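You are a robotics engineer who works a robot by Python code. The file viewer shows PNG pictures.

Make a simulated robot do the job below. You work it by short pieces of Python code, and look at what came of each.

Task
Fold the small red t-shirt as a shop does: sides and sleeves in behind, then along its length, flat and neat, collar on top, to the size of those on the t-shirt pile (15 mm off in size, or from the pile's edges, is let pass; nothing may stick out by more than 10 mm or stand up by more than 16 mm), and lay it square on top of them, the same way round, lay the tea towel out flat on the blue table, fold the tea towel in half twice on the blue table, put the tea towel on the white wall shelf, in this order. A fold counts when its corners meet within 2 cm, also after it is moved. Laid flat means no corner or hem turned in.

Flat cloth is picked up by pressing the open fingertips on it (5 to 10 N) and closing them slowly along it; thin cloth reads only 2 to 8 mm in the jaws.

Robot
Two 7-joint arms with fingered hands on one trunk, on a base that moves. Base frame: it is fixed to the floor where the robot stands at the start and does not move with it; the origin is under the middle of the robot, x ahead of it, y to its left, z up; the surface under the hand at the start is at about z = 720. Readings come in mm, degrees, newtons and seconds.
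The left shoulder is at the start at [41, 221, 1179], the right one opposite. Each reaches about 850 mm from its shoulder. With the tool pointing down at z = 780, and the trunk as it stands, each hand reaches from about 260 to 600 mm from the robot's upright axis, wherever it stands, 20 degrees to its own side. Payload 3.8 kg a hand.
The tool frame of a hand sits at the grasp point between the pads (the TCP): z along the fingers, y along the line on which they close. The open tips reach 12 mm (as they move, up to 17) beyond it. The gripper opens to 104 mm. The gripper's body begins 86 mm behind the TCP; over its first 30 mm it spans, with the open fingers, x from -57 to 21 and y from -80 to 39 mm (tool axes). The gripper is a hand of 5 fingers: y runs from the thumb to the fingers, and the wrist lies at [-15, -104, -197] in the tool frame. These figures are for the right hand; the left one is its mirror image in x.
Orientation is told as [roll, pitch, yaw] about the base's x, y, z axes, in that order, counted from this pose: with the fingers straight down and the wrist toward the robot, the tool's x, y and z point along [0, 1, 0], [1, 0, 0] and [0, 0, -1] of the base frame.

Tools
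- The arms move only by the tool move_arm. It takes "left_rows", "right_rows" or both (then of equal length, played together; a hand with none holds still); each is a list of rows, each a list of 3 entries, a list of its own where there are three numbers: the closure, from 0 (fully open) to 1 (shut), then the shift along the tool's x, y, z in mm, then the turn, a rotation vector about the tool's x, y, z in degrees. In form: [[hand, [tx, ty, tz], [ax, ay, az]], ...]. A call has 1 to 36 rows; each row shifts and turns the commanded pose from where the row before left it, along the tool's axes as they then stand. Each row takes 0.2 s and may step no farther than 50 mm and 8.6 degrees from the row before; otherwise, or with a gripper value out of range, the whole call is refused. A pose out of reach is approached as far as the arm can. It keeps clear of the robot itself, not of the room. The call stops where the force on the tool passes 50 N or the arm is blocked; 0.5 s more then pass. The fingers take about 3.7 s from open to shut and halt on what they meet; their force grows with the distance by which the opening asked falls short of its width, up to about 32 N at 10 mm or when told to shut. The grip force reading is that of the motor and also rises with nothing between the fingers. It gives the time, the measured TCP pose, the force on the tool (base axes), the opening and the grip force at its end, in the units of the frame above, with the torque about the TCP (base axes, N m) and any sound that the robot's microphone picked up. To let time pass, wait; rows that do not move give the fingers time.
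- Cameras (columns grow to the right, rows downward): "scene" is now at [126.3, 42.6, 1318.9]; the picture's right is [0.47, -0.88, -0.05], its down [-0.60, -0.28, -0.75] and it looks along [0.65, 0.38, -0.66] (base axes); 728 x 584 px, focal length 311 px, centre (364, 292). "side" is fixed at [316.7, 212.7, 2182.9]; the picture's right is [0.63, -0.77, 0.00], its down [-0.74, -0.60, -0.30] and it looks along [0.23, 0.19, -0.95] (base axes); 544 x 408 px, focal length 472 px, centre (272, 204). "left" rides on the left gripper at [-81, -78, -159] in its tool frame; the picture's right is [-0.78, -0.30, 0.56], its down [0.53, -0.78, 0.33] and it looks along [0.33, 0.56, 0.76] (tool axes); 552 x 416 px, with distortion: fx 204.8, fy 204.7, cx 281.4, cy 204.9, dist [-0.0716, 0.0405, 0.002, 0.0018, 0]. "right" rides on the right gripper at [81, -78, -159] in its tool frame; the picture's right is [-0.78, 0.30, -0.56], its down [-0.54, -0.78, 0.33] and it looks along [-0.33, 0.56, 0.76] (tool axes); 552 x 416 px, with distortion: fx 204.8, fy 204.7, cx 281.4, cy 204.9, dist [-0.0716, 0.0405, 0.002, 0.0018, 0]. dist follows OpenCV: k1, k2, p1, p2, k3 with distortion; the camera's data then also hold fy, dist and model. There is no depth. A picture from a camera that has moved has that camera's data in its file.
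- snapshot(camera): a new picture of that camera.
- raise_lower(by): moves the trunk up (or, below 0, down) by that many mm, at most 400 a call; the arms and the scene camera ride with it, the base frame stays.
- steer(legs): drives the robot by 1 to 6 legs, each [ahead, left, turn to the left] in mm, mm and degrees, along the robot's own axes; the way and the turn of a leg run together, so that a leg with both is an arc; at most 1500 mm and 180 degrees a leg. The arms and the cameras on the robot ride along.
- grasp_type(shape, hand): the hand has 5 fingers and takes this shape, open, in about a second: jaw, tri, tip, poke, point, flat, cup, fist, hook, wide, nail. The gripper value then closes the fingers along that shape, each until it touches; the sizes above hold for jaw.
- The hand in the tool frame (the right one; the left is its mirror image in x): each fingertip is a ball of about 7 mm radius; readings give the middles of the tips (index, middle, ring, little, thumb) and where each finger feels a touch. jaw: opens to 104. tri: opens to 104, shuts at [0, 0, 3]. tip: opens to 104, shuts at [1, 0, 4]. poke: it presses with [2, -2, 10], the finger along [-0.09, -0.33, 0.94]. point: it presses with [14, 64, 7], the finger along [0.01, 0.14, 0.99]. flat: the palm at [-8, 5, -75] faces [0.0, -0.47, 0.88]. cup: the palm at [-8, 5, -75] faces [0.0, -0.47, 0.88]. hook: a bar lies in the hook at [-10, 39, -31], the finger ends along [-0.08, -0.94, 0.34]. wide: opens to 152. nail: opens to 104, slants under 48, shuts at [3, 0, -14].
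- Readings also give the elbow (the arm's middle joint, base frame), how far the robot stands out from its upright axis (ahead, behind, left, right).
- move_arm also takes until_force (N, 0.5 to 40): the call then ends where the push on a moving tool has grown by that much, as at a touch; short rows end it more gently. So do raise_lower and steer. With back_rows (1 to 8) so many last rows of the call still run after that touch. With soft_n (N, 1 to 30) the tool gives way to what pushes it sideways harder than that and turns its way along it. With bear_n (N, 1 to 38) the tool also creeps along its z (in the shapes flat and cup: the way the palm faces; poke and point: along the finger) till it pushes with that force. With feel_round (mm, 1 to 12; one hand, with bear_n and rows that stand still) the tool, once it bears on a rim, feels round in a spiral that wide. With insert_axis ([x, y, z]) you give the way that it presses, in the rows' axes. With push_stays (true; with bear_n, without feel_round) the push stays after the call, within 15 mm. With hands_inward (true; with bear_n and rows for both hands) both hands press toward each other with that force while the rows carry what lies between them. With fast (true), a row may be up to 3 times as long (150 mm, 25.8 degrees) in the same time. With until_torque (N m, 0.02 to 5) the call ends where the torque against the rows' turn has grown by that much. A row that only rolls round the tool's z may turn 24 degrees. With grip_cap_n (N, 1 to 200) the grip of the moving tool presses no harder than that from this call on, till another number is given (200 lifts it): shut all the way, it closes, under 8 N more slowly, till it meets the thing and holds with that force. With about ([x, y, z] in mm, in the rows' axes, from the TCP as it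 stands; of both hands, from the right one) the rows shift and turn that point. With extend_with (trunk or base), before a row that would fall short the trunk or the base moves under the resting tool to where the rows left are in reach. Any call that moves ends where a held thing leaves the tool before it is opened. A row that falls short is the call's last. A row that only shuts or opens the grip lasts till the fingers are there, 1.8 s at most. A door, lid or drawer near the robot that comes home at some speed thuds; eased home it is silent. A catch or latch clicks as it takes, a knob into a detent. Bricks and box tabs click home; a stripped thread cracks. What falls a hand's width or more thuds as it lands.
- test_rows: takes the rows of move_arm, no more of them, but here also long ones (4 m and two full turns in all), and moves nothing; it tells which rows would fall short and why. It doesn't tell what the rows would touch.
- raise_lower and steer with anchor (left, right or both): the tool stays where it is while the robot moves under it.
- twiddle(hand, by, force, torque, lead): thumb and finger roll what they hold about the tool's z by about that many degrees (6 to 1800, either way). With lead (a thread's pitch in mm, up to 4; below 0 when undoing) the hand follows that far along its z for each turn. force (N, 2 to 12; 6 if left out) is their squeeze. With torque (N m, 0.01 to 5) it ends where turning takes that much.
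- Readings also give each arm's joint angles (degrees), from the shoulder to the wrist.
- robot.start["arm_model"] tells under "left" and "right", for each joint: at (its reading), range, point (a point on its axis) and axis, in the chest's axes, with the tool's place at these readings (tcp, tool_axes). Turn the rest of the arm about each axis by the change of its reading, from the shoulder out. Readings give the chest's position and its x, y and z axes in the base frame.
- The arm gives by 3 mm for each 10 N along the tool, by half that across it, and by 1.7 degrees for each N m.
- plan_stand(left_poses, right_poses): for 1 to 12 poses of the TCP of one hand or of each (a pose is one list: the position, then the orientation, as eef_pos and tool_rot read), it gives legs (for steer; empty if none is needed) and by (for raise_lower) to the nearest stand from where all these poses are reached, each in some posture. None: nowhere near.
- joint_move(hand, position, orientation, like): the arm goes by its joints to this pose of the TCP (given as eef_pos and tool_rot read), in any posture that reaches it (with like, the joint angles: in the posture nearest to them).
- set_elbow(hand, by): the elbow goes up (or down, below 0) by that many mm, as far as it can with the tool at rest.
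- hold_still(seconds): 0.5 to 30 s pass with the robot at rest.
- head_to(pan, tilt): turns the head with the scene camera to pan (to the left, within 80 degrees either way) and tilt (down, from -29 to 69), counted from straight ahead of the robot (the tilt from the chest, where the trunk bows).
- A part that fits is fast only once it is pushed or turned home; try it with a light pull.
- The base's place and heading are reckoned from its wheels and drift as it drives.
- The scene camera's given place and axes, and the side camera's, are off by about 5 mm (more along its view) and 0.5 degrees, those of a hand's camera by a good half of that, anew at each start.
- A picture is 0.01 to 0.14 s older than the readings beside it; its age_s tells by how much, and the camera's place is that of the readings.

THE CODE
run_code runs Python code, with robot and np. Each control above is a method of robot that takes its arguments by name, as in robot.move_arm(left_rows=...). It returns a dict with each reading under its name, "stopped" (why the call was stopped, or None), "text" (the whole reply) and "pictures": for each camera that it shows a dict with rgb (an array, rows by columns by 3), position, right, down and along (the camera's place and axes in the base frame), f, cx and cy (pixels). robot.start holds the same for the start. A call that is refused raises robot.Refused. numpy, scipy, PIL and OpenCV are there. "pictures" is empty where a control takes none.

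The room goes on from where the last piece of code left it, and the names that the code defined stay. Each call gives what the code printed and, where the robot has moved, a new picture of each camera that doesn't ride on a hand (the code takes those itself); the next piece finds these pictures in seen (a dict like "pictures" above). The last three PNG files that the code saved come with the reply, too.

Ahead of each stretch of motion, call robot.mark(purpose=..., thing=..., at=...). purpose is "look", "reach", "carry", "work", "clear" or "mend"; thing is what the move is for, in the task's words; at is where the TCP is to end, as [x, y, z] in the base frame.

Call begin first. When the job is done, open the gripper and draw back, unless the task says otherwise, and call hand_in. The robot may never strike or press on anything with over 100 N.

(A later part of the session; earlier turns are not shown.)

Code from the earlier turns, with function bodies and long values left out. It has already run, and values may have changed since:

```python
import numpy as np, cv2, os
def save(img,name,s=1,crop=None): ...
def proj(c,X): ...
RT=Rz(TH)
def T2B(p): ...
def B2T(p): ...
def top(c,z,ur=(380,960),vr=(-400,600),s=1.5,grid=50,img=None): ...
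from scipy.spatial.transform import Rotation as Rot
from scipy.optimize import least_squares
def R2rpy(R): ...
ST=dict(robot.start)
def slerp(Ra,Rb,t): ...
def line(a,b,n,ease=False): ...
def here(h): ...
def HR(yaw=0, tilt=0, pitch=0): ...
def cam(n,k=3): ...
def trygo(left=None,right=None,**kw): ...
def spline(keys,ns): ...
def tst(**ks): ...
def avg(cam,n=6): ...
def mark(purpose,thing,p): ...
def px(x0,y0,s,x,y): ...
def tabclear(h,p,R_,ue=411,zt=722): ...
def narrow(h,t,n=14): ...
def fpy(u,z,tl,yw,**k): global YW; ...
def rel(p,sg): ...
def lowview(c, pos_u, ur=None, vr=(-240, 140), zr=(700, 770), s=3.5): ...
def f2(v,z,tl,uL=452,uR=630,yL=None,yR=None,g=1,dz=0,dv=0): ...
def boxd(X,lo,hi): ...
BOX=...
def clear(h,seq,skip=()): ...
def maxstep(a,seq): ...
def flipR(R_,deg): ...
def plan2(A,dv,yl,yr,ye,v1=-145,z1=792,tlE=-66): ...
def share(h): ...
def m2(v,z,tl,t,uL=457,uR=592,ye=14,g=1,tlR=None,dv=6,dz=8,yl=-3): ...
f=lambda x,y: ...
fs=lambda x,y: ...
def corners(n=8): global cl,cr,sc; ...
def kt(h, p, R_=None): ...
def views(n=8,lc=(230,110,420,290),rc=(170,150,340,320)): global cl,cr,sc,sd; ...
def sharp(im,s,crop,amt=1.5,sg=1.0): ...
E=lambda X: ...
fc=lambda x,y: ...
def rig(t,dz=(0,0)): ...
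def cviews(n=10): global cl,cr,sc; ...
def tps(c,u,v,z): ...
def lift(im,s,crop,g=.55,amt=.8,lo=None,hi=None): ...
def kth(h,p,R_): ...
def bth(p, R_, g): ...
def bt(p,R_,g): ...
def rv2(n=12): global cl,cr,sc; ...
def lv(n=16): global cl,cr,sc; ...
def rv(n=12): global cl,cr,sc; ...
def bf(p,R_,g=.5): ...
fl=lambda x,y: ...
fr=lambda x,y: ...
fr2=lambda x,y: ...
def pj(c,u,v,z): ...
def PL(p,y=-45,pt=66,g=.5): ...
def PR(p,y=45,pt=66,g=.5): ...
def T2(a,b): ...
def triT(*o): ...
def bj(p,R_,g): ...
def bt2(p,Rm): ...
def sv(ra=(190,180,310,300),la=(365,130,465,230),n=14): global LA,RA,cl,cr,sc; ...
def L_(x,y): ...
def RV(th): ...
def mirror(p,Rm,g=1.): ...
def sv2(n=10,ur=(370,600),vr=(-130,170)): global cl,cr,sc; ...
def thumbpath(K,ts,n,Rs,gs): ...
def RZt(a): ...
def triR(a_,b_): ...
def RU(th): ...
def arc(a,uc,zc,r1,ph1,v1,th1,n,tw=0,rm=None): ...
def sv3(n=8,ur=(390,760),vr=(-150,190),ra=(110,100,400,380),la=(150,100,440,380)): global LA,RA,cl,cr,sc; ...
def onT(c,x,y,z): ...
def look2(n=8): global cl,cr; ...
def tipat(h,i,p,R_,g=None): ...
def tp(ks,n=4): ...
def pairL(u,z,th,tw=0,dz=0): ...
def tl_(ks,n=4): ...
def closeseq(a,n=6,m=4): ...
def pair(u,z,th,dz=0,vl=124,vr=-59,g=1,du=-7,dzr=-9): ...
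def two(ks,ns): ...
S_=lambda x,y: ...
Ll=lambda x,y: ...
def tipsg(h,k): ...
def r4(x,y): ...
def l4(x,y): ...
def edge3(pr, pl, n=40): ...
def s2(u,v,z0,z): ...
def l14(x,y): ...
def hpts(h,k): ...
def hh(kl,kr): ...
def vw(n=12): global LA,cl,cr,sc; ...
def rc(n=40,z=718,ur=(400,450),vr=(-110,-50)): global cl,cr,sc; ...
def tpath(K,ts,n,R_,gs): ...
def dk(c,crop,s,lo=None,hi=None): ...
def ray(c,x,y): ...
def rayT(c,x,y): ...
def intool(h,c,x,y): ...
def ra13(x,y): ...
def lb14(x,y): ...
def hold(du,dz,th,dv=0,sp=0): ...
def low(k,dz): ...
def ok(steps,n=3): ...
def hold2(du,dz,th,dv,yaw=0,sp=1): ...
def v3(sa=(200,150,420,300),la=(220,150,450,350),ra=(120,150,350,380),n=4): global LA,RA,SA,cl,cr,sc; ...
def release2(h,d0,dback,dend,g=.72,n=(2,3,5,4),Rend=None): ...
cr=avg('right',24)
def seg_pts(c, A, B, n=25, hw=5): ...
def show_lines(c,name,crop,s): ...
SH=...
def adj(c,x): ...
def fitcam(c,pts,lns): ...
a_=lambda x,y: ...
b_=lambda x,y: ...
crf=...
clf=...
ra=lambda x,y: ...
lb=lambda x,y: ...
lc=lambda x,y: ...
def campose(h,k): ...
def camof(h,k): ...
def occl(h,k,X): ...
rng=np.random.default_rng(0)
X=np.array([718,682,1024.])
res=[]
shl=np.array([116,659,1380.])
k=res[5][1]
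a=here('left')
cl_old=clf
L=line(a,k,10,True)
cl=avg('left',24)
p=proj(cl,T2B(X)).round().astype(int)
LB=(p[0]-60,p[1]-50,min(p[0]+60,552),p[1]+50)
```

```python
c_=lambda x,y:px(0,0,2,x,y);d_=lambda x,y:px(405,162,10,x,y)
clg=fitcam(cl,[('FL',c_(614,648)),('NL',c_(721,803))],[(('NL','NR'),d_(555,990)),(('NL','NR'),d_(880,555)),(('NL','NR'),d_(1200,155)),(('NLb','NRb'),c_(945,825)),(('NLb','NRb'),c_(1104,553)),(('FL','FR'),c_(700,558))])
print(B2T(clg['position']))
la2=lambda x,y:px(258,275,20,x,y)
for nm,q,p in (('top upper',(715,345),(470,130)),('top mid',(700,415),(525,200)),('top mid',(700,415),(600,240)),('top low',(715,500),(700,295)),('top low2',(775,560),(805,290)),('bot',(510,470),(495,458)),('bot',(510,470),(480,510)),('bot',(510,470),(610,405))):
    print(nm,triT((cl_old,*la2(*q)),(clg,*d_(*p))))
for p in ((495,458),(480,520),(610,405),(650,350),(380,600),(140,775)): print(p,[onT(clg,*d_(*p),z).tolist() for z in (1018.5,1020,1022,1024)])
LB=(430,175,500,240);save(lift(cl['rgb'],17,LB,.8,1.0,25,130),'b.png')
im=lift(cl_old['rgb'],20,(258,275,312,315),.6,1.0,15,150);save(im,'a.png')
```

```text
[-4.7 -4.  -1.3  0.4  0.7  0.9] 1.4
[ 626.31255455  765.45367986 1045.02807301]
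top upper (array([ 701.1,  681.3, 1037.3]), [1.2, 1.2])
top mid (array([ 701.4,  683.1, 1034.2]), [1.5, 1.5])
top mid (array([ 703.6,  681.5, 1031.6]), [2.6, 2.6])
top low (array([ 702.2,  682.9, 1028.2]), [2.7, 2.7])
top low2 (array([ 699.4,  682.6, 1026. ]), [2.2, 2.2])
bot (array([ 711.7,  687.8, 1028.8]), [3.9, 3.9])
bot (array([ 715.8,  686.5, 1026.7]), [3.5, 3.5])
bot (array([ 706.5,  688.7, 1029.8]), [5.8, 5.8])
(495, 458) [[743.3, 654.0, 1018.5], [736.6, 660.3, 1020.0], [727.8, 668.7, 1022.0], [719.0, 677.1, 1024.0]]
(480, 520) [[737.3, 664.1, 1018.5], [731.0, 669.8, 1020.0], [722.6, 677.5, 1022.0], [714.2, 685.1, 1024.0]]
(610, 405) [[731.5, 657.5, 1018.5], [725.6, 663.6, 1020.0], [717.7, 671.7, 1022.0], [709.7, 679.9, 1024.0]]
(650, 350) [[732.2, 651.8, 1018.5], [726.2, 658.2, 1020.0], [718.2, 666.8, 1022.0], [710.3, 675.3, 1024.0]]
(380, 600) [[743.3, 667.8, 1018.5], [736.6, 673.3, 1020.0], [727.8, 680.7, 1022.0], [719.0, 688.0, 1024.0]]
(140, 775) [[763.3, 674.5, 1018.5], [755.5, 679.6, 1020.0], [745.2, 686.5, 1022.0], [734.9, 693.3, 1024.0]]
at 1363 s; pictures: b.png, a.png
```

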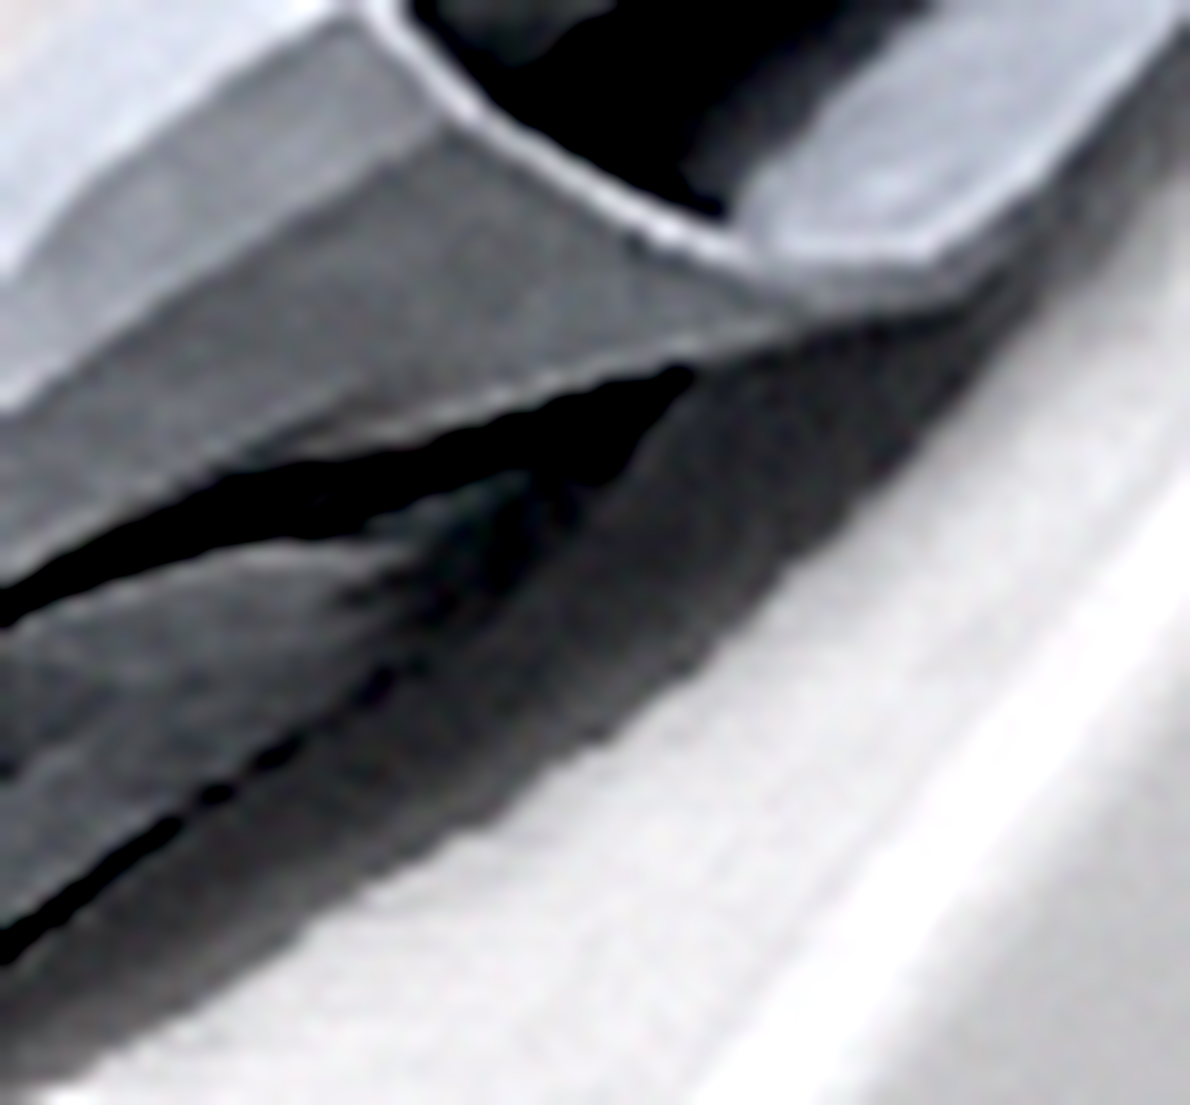

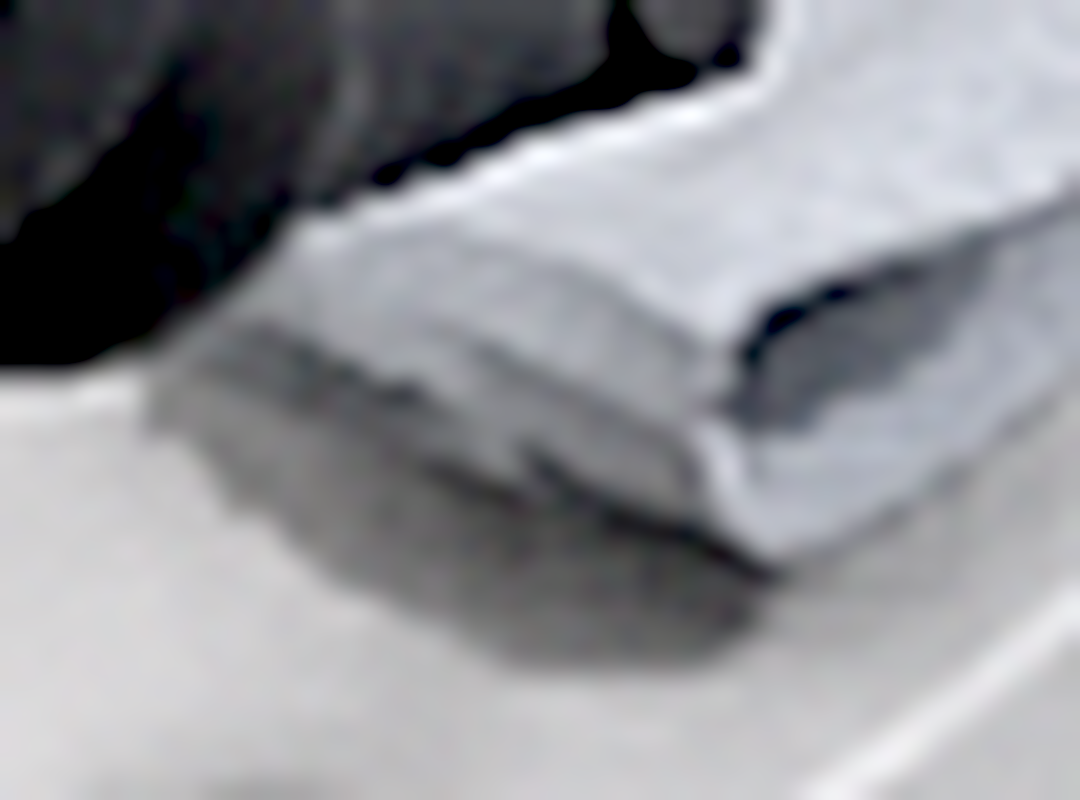

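```python
cl_low=dict(cl);a=here('left')
k=(a[0]+[-32,-62,-2],a[1],.72)
L=line(a,k,5,True);print(min(min((boxd(hpts('left',q)[0],*BOX[n])-hpts('left',q)[1]).min() for n in ('shelf','towel')) for q in L),proj(camof('left',k),T2B(X)),occl('left',k,X))
r=trygo(left=L)
cl=avg('left',30)
show_lines(cl,'a.png',(0,0,552,416),2)
p=proj(cl,T2B(X)).round().astype(int);print(p)
LB=(int(p[0]-40),int(p[1]-45),int(p[0]+45),int(p[1]+30));save(lift(cl['rgb'],14,LB,.6,.8,10,190),'b.png');print(LB)
```

```text
19.7890203589849 [356.16859616 310.48880515] 37.74245582930709
t 1364.5 stopped None
  left T [ 786.7  674.7 1092.4] rpyT [ 45.4 -65.5 -74.2] F [ 1.  -2.5  1.2] w 29.6 gf 0.0 q [  26.   17.    0.   54.  136.  -55. -134.] elb [ 301.  745. 1141.]
  right T [ 698.1  484.5 1075.9] rpyT [ 22.3 -50.   27.2] F [-0.3  0.   0.6] w 28.1 gf 0.1 q [ 19.  16. -34.  86.  97. -14. -59.] elb [ 273.  151. 1118.]
[356 308]
(316, 263, 401, 338)
at 1365 s; pictures: scene, side, a.png, b.png
```

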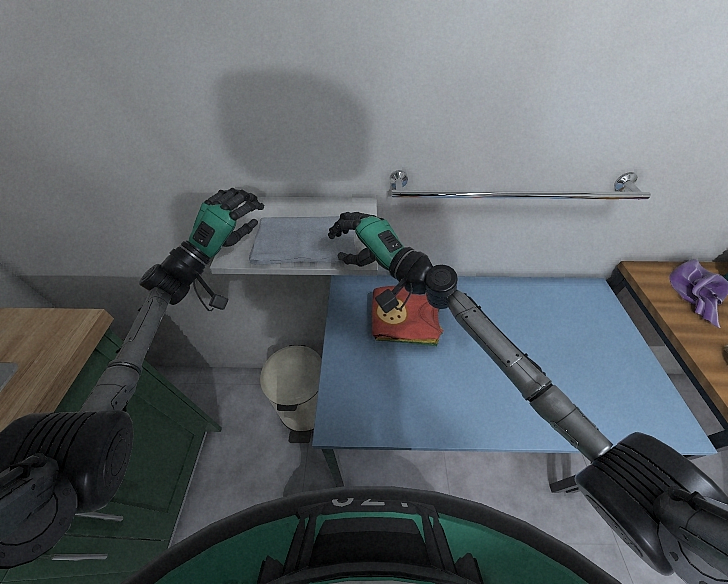

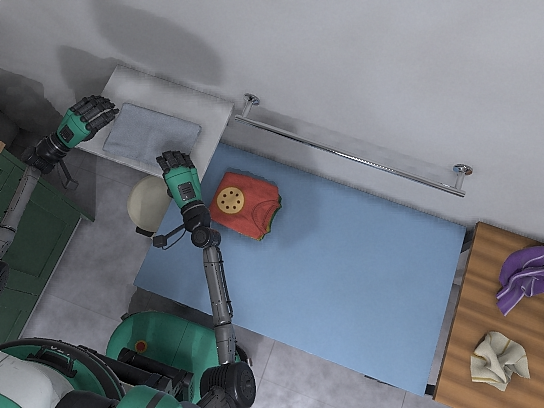

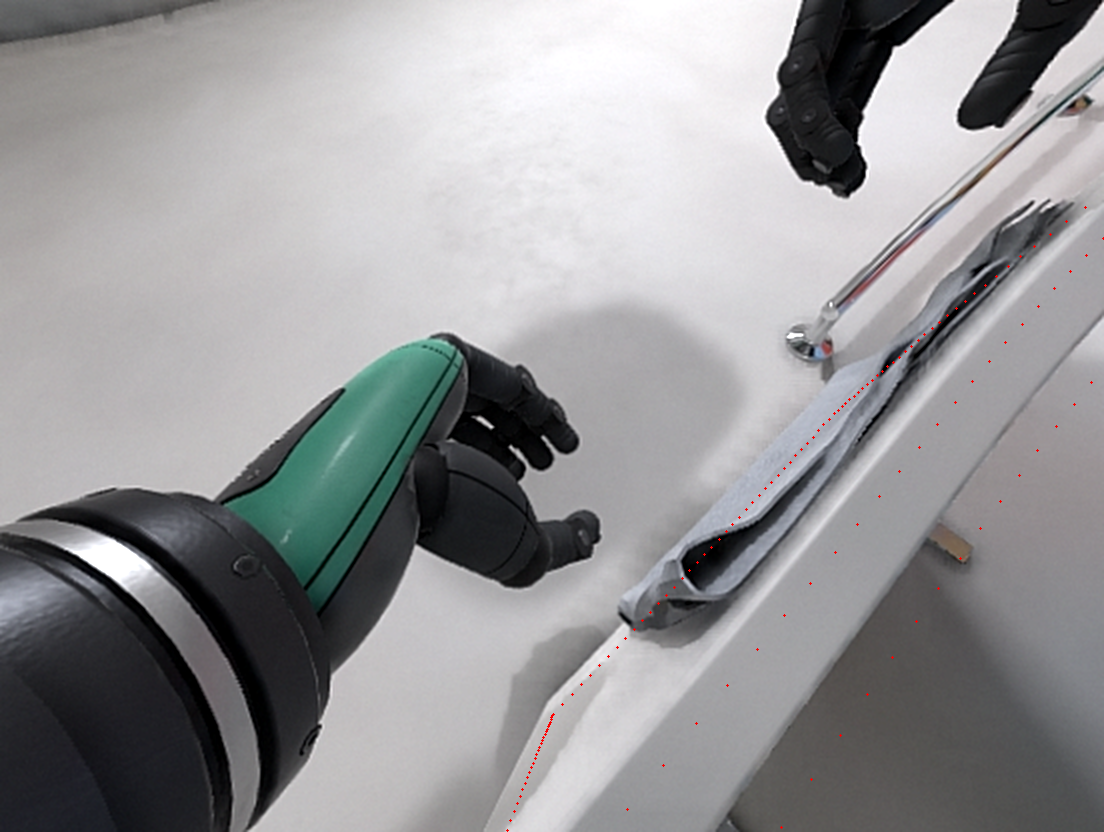

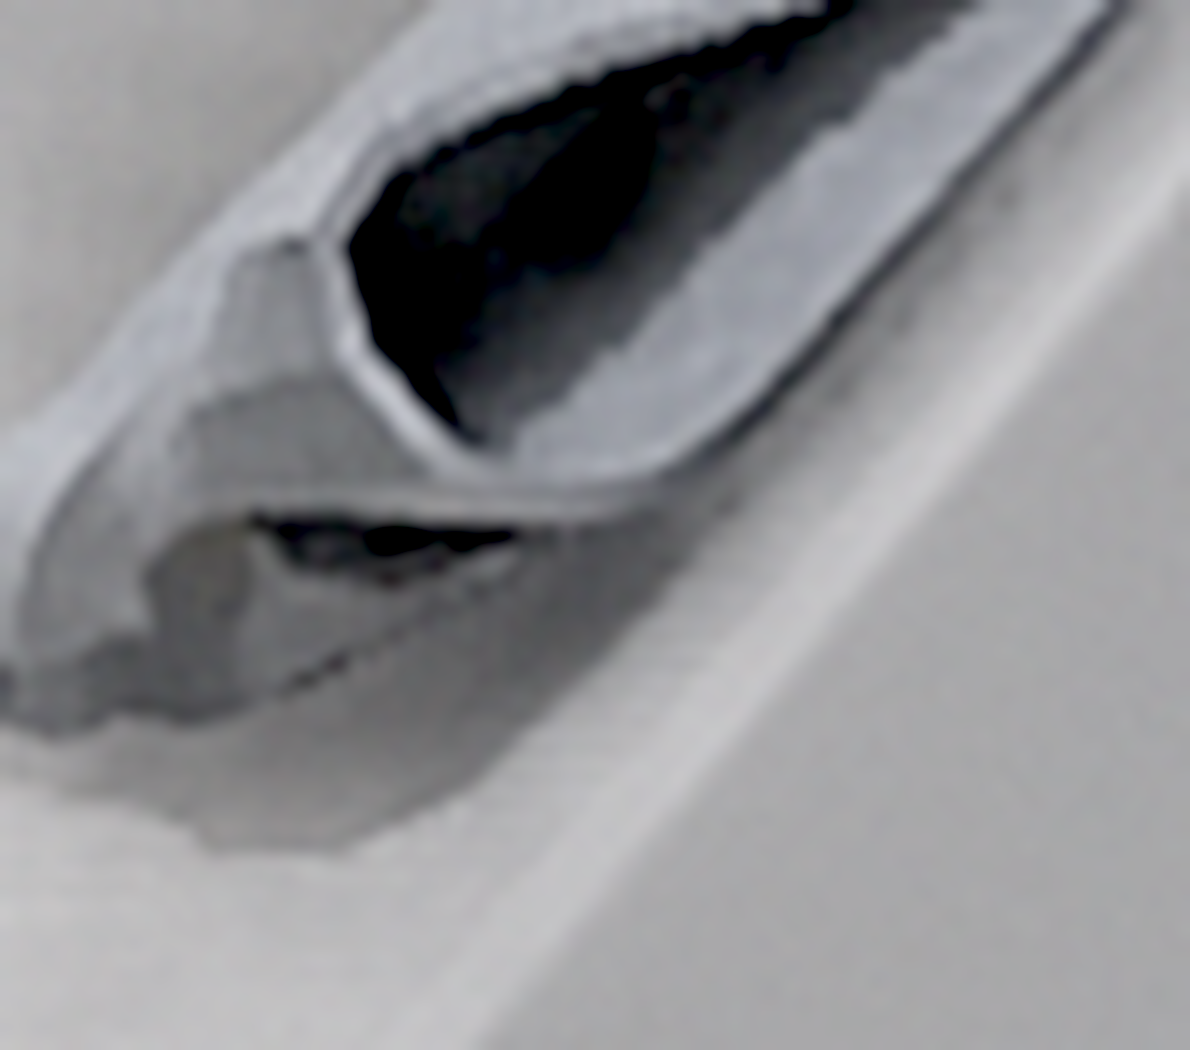

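```python
cl_fr=dict(cl);e_=lambda x,y:px(316,263,14,x,y);f_=lambda x,y:px(430,175,17,x,y)
ties=[(d_(470,130),e_(328,240)),(d_(525,197),e_(347,350)),(d_(700,290),e_(470,472)),(d_(800,280),e_(640,478)),(d_(505,72),e_(385,130))]
lnsA=[(('NL','NR'),d_(545,990)),(('NL','NR'),d_(870,550)),(('NL','NR'),d_(1200,140)),(('NLb','NRb'),c_(945,825)),(('NLb','NRb'),c_(1104,553)),(('FL','FR'),c_(700,558)),(('FL','FR'),c_(614,648)),(('NL','FL'),c_(614,648)),(('NL','FL'),c_(718,800))]
lnsB=[(('NL','NR'),e_(445,1030)),(('NL','NR'),e_(800,600)),(('NL','NR'),e_(1185,150)),(('NLb','NRb'),c_(720,828)),(('NLb','NRb'),c_(1104,315)),(('FL','FR'),c_(547,704)),(('NL','FL'),c_(547,704)),(('NL','FL'),c_(485,828))]
def f(x):
    A=adj(cl_low,x[:6]);B=adj(cl_fr,x[:6]+x[6:12]);o=[]
    for cc,lns in ((A,lnsA),(B,lnsB)):
        for (a,b),p in lns:
            P,Q=T2B(np.array(SH[a],float)),T2B(np.array(SH[b],float));oo,d=ray(cc,*p);nn=np.cross(P-oo,Q-oo);nn/=np.linalg.norm(nn);o.append(nn@d*205/1.2)
    for p,q in ties:
        o1,d1=ray(A,*p);o2,d2=ray(B,*q);nn=np.cross(d1,d2);o.append((o2-o1)@nn/np.linalg.norm(nn)/.4)
    return np.r_[o,x[:3]/8,x[3:6]/1.,x[6:9]/1.5,x[9:12]/.4]
s=least_squares(f,np.zeros(12));print(s.x.round(1),np.abs(s.fun).max().round(1));A=adj(cl_low,s.x[:6]);B=adj(cl_fr,s.x[:6]+s.x[6:])
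for p,q in ties: print('top',triT((A,*p),(B,*q)))
rimA=[(215,555),(300,548),(400,550),(480,560),(560,500),(610,470)]
rimB=[(250,525),(265,550),(290,577),(340,585),(390,590),(450,575),(515,552)]
for p in rimA:
    o=[triT((A,*f_(*p)),(B,*e_(*q))) for q in rimB];print(p,[(x[0].round().tolist(),x[1][0]) for x in o if x[1][0]<.9])
print('contact',[triT((A,*d_(*p)),(B,*e_(*q))) for p,q in (((480,520),(330,670)),((610,405),(490,585)),((380,600),(290,690)))])
```

```text
[-2.2 -2.4 -3.8 -0.2  0.3  0.6 -0.3  0.1 -0.5 -0.   0.2 -0.1] 2.9
top (array([ 703.7,  680.3, 1034.9]), [0.3, 0.3])
top (array([ 703.1,  682.7, 1031.9]), [0.1, 0.1])
top (array([ 702.5,  682.7, 1025.9]), [0.6, 0.6])
top (array([ 703.5,  678.4, 1022.6]), [0.1, 0.1])
top (array([ 704. ,  676. , 1035.7]), [0.0, 0.0])
(215, 555) [([715.0, 688.0, 1029.0], 0.6), ([715.0, 688.0, 1028.0], 0.1), ([715.0, 688.0, 1028.0], 0.5)]
(300, 548) [([712.0, 688.0, 1028.0], 0.7), ([712.0, 688.0, 1027.0], 0.1), ([714.0, 686.0, 1026.0], 0.5)]
(400, 550) [([712.0, 687.0, 1026.0], 0.3), ([713.0, 686.0, 1025.0], 0.3), ([716.0, 683.0, 1024.0], 0.8)]
(480, 560) [([712.0, 686.0, 1024.0], 0.4), ([714.0, 683.0, 1023.0], 0.1), ([717.0, 680.0, 1022.0], 0.5)]
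(560, 500) [([708.0, 686.0, 1025.0], 0.4), ([710.0, 684.0, 1024.0], 0.0), ([713.0, 681.0, 1023.0], 0.4)]
(610, 470) [([706.0, 687.0, 1025.0], 0.5), ([708.0, 684.0, 1024.0], 0.1), ([711.0, 682.0, 1023.0], 0.3)]
contact [(array([ 712.6,  689.2, 1024. ]), [0.2, 0.2]), (array([ 709. ,  683.5, 1023.2]), [0.4, 0.4]), (array([ 719.7,  689.8, 1023.5]), [0.3, 0.3])]
at 1365 s; pictures: none, as the robot has not moved
```

```python
cl2=avg('left',40);B['rgb']=cl2['rgb'];save(lift(cl2['rgb'],20,(490,88,548,135),.8,1.0),'a.png')
cr2=avg('right',40);save(lift(cr2['rgb'],20,(262,285,312,322),.8,1.0),'b.png')
sd=cam('side',8);save(lift(top(sd,1022,(680,980),(390,790),3,50),1,(0,0,1200,900),1,.5),'c.png')
for P in ((726.3,452.9,1019),(719,467,1021.5),(721,465.3,1025.5),(726.9,453.4,1030)):
    p=proj(B,T2B(np.array(P)));print(P,((p-[490,88]+.5)*20).round())
```

```text
(726.3, 452.9, 1019) [812. 433.]
(719, 467, 1021.5) [773. 416.]
(721, 465.3, 1025.5) [608. 402.]
(726.9, 453.4, 1030) [466. 348.]
at 1365 s; pictures: a.png, b.png, c.png
```

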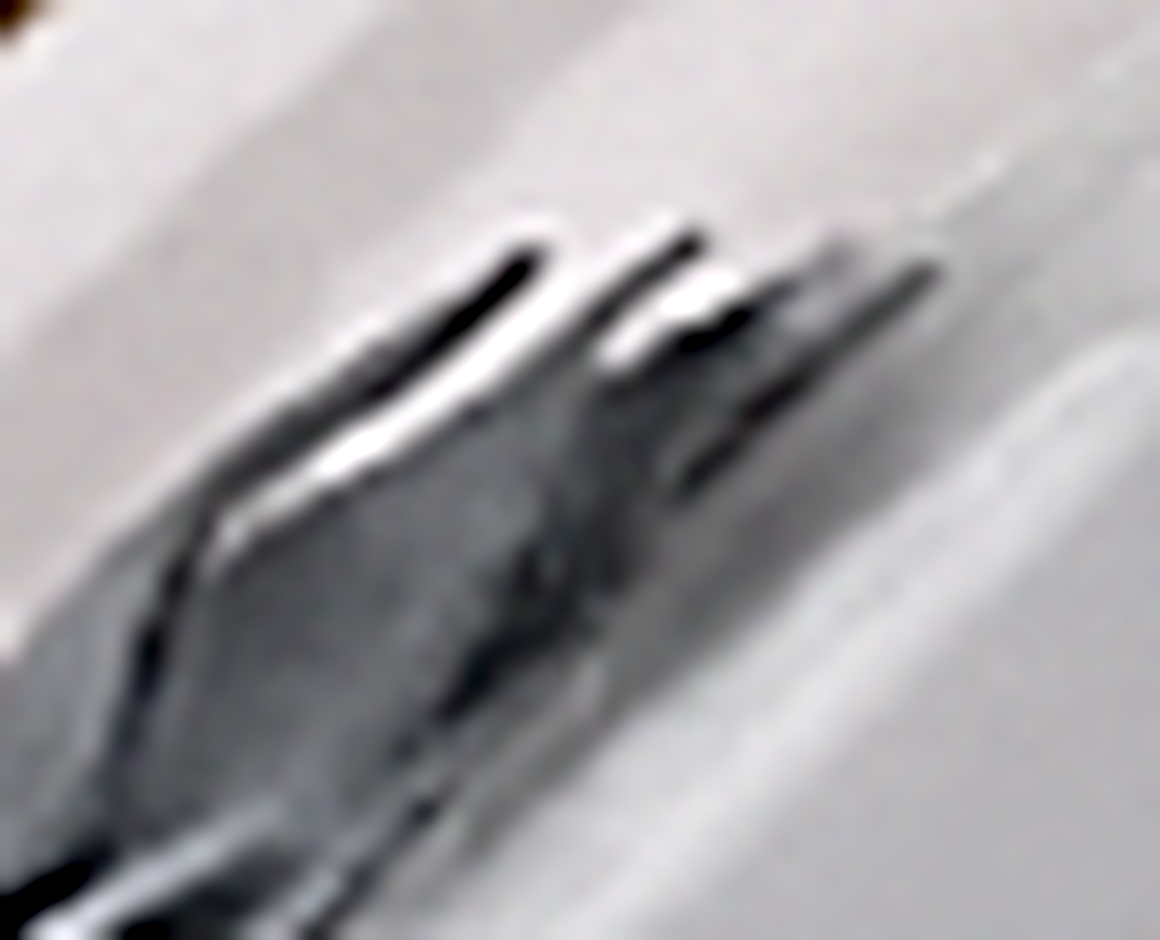

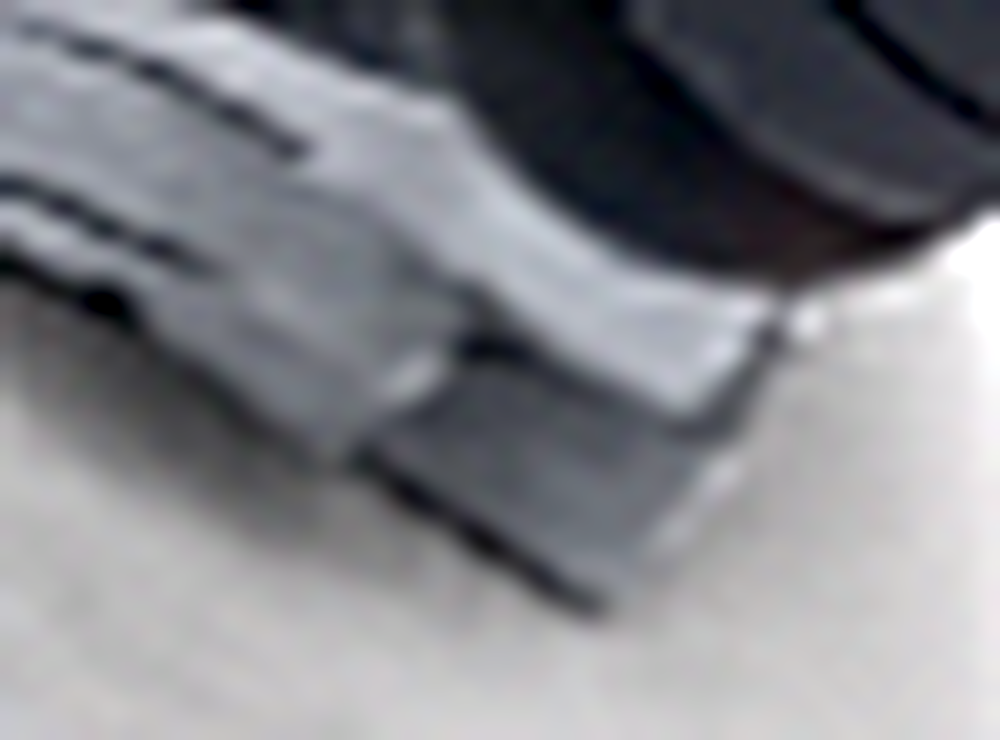

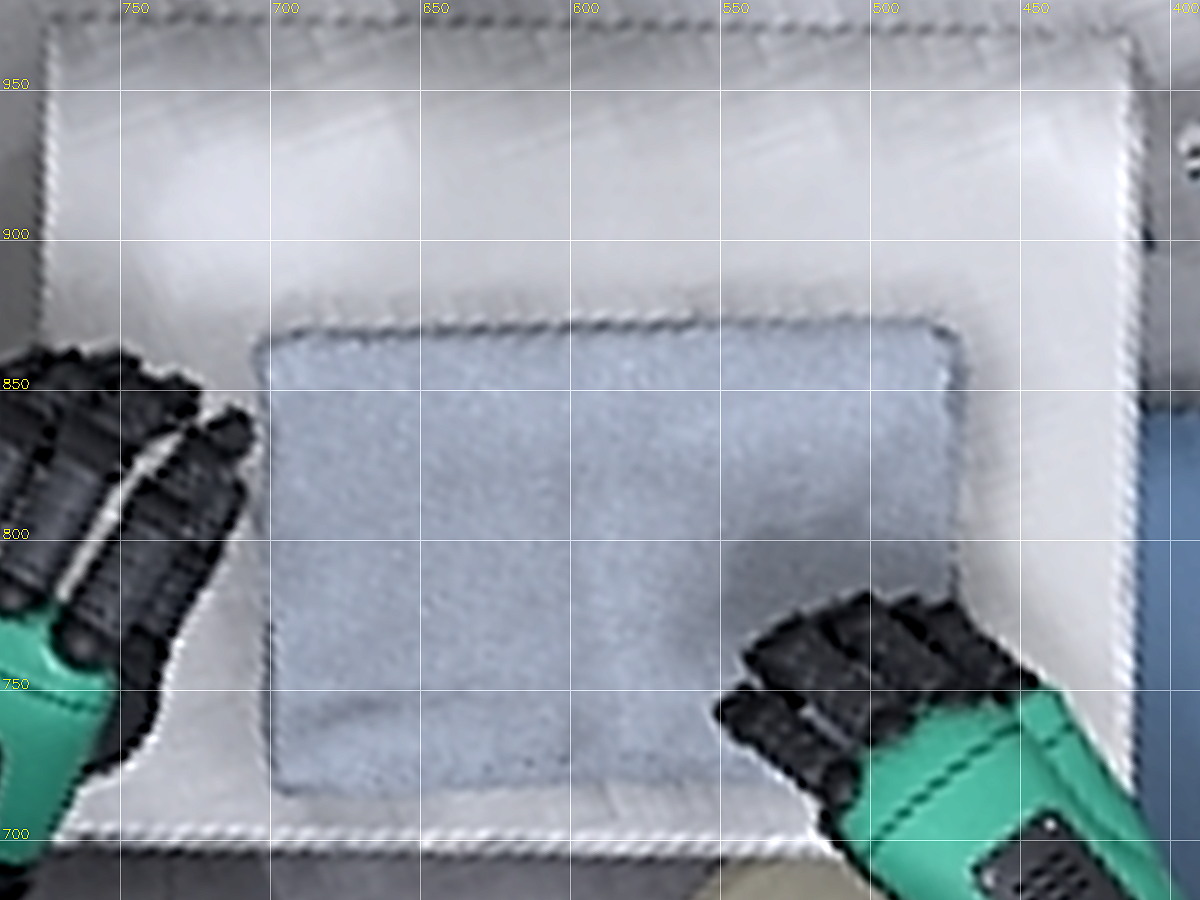

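```python
g_=lambda x,y:px(490,88,20,x,y);h_=lambda x,y:px(262,285,20,x,y)
obsB={'L1':(935,268),'L2':(845,245),'L3':(700,237),'L4':(540,255)};obsR={'L1':(600,610),'L2':(335,462),'L3':(400,402),'L4':(685,420)}
import itertools
for sh in ((0,0),(-90,150)):
    P={}
    for n in obsB:
        P[n],e=triT((B,*g_(obsB[n][0]+sh[0],obsB[n][1]+sh[1])),(crf,*h_(*obsR[n])));print(n,P[n],e)
    print({a+b:(round(float(np.linalg.norm(P[a]-P[b])),1),round(float(np.linalg.norm((P[a]-P[b])[:2])),1)) for a,b in itertools.combinations(P,2)})
```

```text
L1 [ 720.9  452.  1021.4] [0.4, 0.4]
L2 [ 714.2  465.3 1024.5] [0.2, 0.2]
L3 [ 715.9  464.  1028. ] [0.1, 0.1]
L4 [ 723.7  452.5 1031.1] [0.2, 0.2]
{'L1L2': (15.2, 14.9), 'L1L3': (14.6, 13.0), 'L1L4': (10.1, 2.8), 'L2L3': (4.1, 2.1), 'L2L4': (17.3, 15.9), 'L3L4': (14.2, 13.9)}
L1 [ 725.5  453.1 1018.8] [0.1, 0.1]
L2 [ 718.5  466.6 1022.1] [0.5, 0.5]
L3 [ 720.4  465.3 1025.6] [0.4, 0.4]
L4 [ 728.7  453.7 1028.6] [0.1, 0.1]
{'L1L2': (15.6, 15.2), 'L1L3': (14.9, 13.2), 'L1L4': (10.3, 3.3), 'L2L3': (4.2, 2.3), 'L2L4': (17.7, 16.4), 'L3L4': (14.6, 14.3)}
at 1365 s; pictures: none, as the robot has not moved
```

```python
aL=here('left');aR=here('right')
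kL1=(aL[0]+[-70,5,35],aL[1],.72);kL2=(np.array([560,700,1140.]),slerp(aL[1],HR(-30,0,60),.8),0)
kR1=(aR[0]+[-45,-30,30],aR[1],.72);kR2=(np.array([560,300,1140.]),slerp(aR[1],HR(25,0,55),.8),0)
L=spline([aL,kL1,kL2],[4,12]);R=spline([aR,kR1,kR2],[4,12])
for h,S in (('left',L),('right',R)):
    print(maxstep(here(h),S),[round(min((boxd(hpts(h,q)[0],*BOX[n])-hpts(h,q)[1]).min() for n in ('shelf','towel','pile'))) for q in S])
mark('clear','tea towel',kR2[0])
r=trygo(L,R)
sc=cam('scene',10);sd=cam('side',10)
save(lift(sc['rgb'],5,(200,180,470,360),1,.6),'a.png');save(lift(sd['rgb'],5,(60,50,300,260),1,.6),'b.png')
```

```text
(np.float64(23.6), np.float64(1.4)) [26, 36, 49, 57, 61, 63, 69, 78, 89, 102, 115, 127, 138, 148, 156, 162]
(np.float64(19.0), np.float64(1.6)) [28, 43, 59, 72, 82, 94, 107, 117, 128, 141, 155, 169, 181, 192, 200, 205]
t 1368.2 stopped None
  left T [ 560.2  700.2 1140.4] rpyT [  7.2 -62.4 -37.1] F [ 0.9 -2.1  1. ] w 95.5 gf 0.1 q [ -31.   30.   17.  119.  140.  -32. -106.] elb [  47.  813. 1154.]
  right T [ 559.9  300.3 1141.6] rpyT [  4.5 -53.8  25.4] F [-0.8 -0.1  0.4] w 98.3 gf 0.1 q [-28.  35.  -3. 133.  55.  -8. -22.] elb [  73.   49. 1154.]
at 1370 s; pictures: scene, side, a.png, b.png
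```

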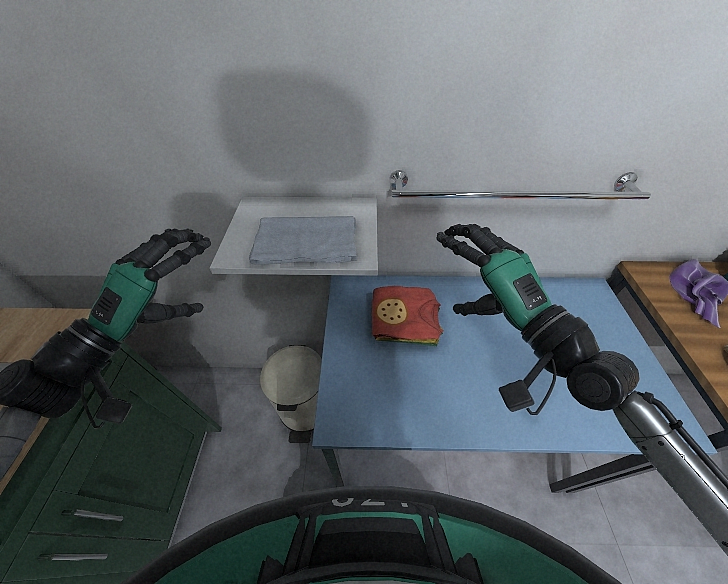

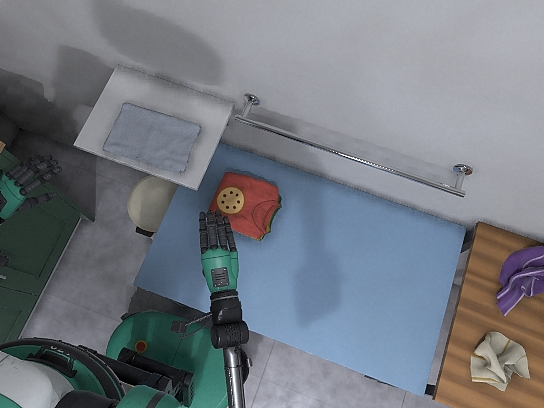

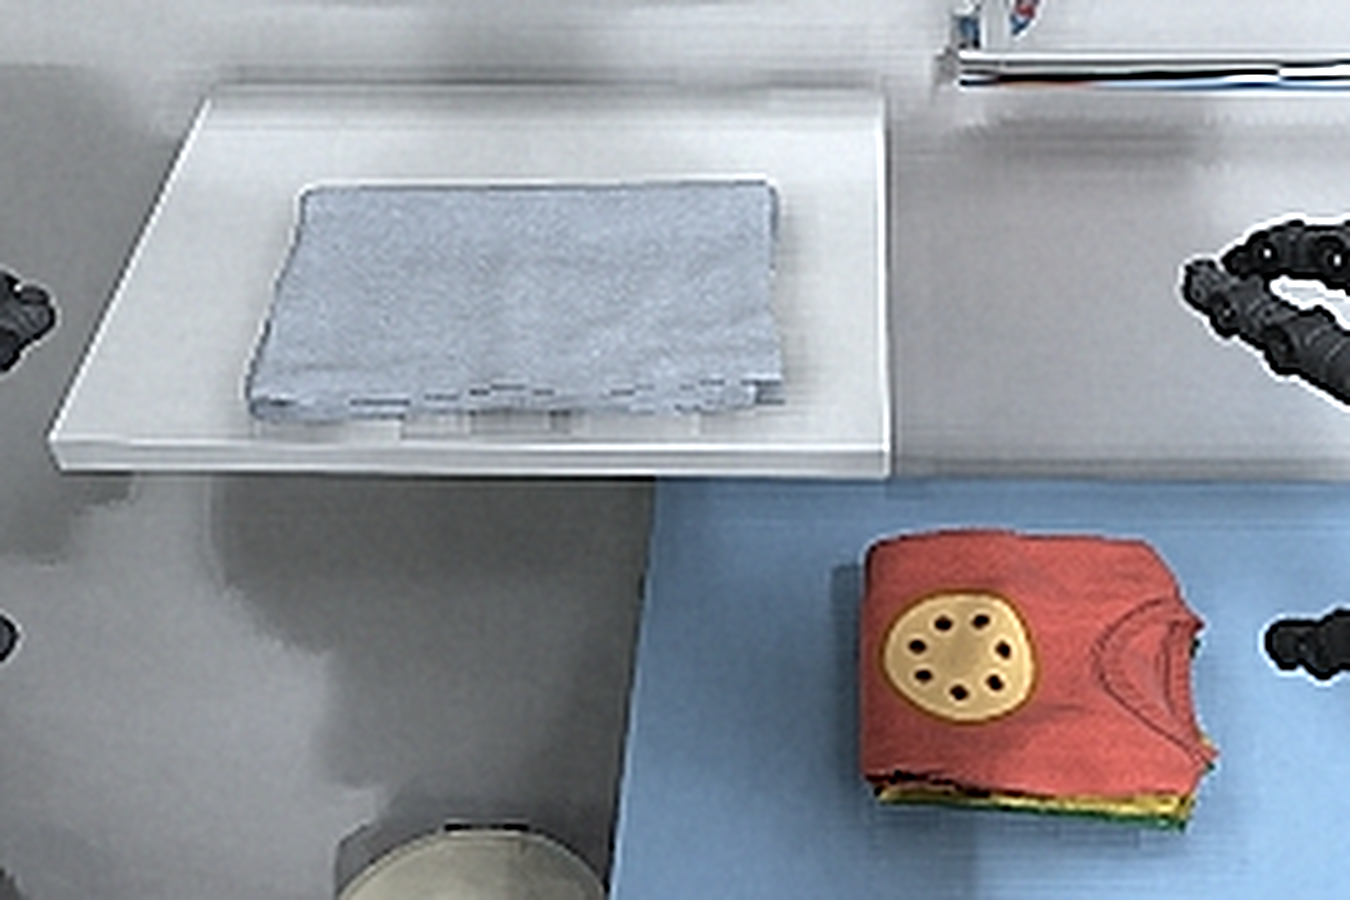

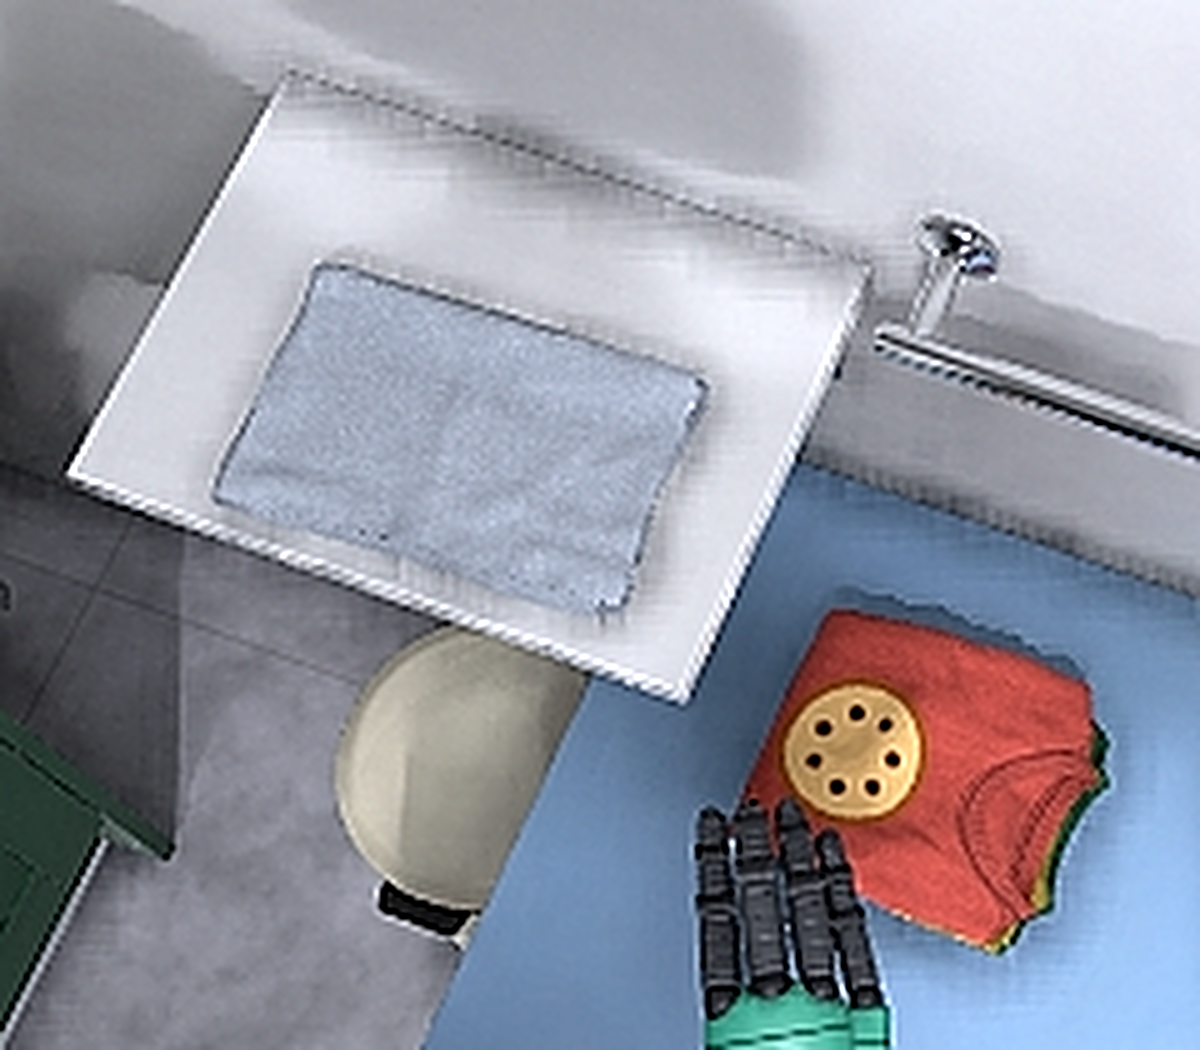

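```python
s0=robot.start['pictures']['side']['rgb']
save(np.hstack([s0,sd['rgb']]),'a.png',1.3)
ims=[top(sc,z,(650,890),(170,450),2.5,20) for z in (730,778)];im=np.hstack(ims);save(lift(im,1,(0,0,im.shape[1],im.shape[0]),.8,.5),'b.png')
cr=avg('right',12);cl=avg('left',12)
save(np.hstack([lift(cl['rgb'],1.3,(0,0,552,416),.8,.5),lift(cr['rgb'],1.3,(0,0,552,416),.8,.5)]),'c.png')
```

```text
at 1374 s; pictures: a.png, b.png, c.png
```

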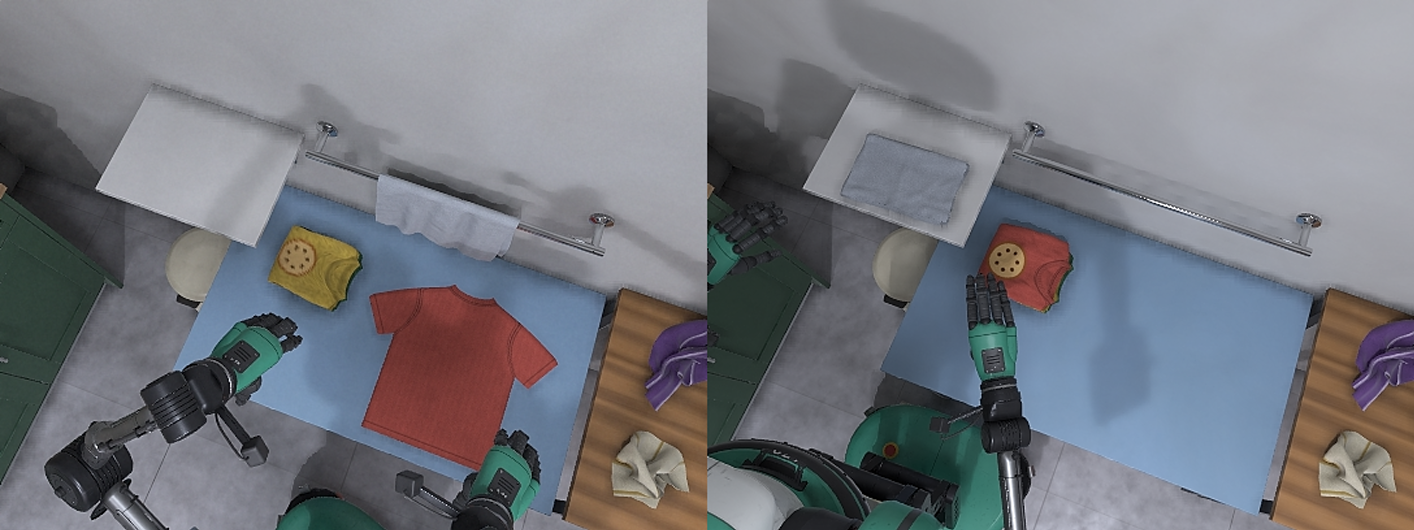

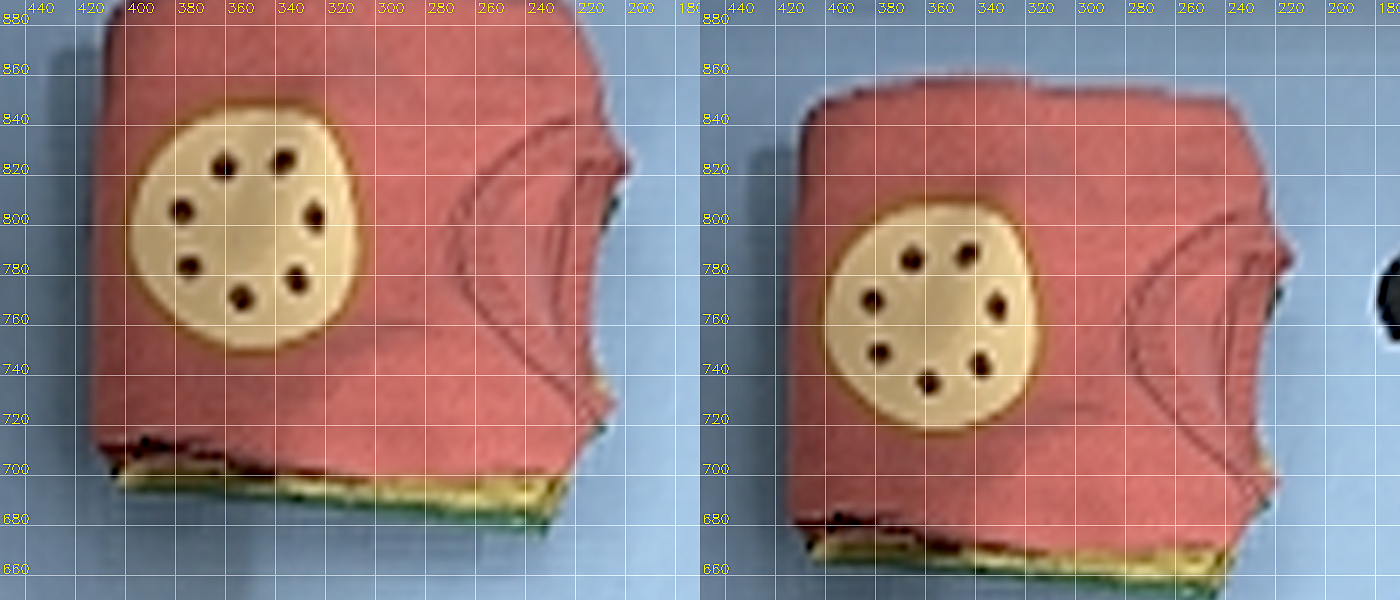

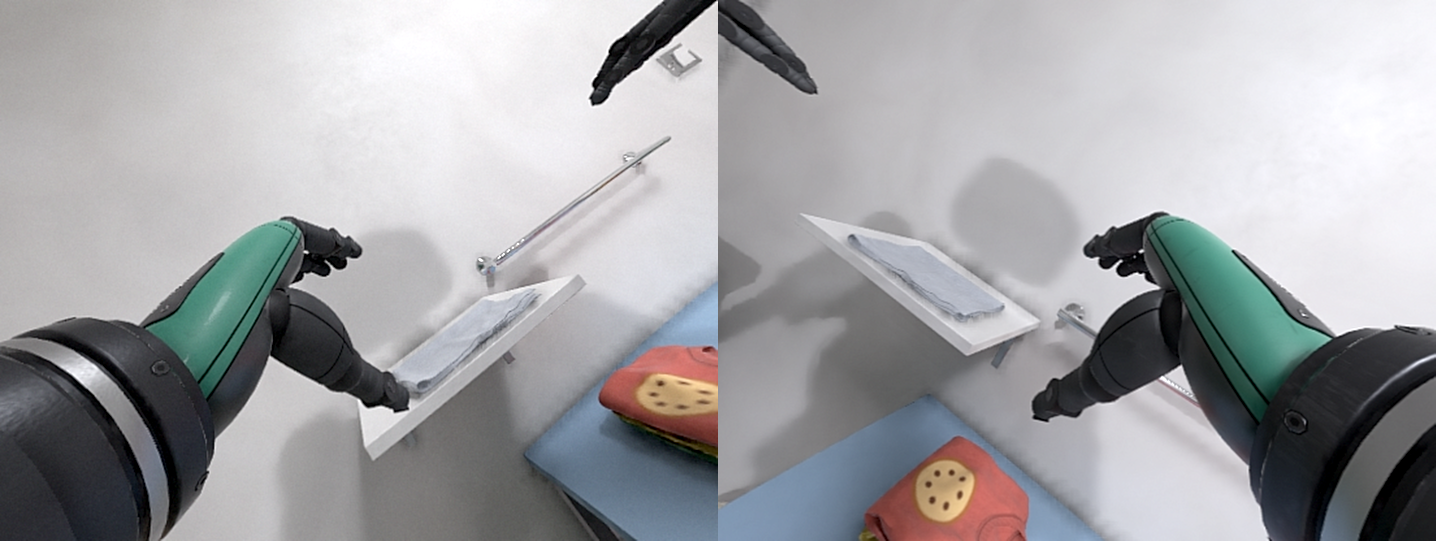

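Request:
hand_in()

```text
Handed in.
```

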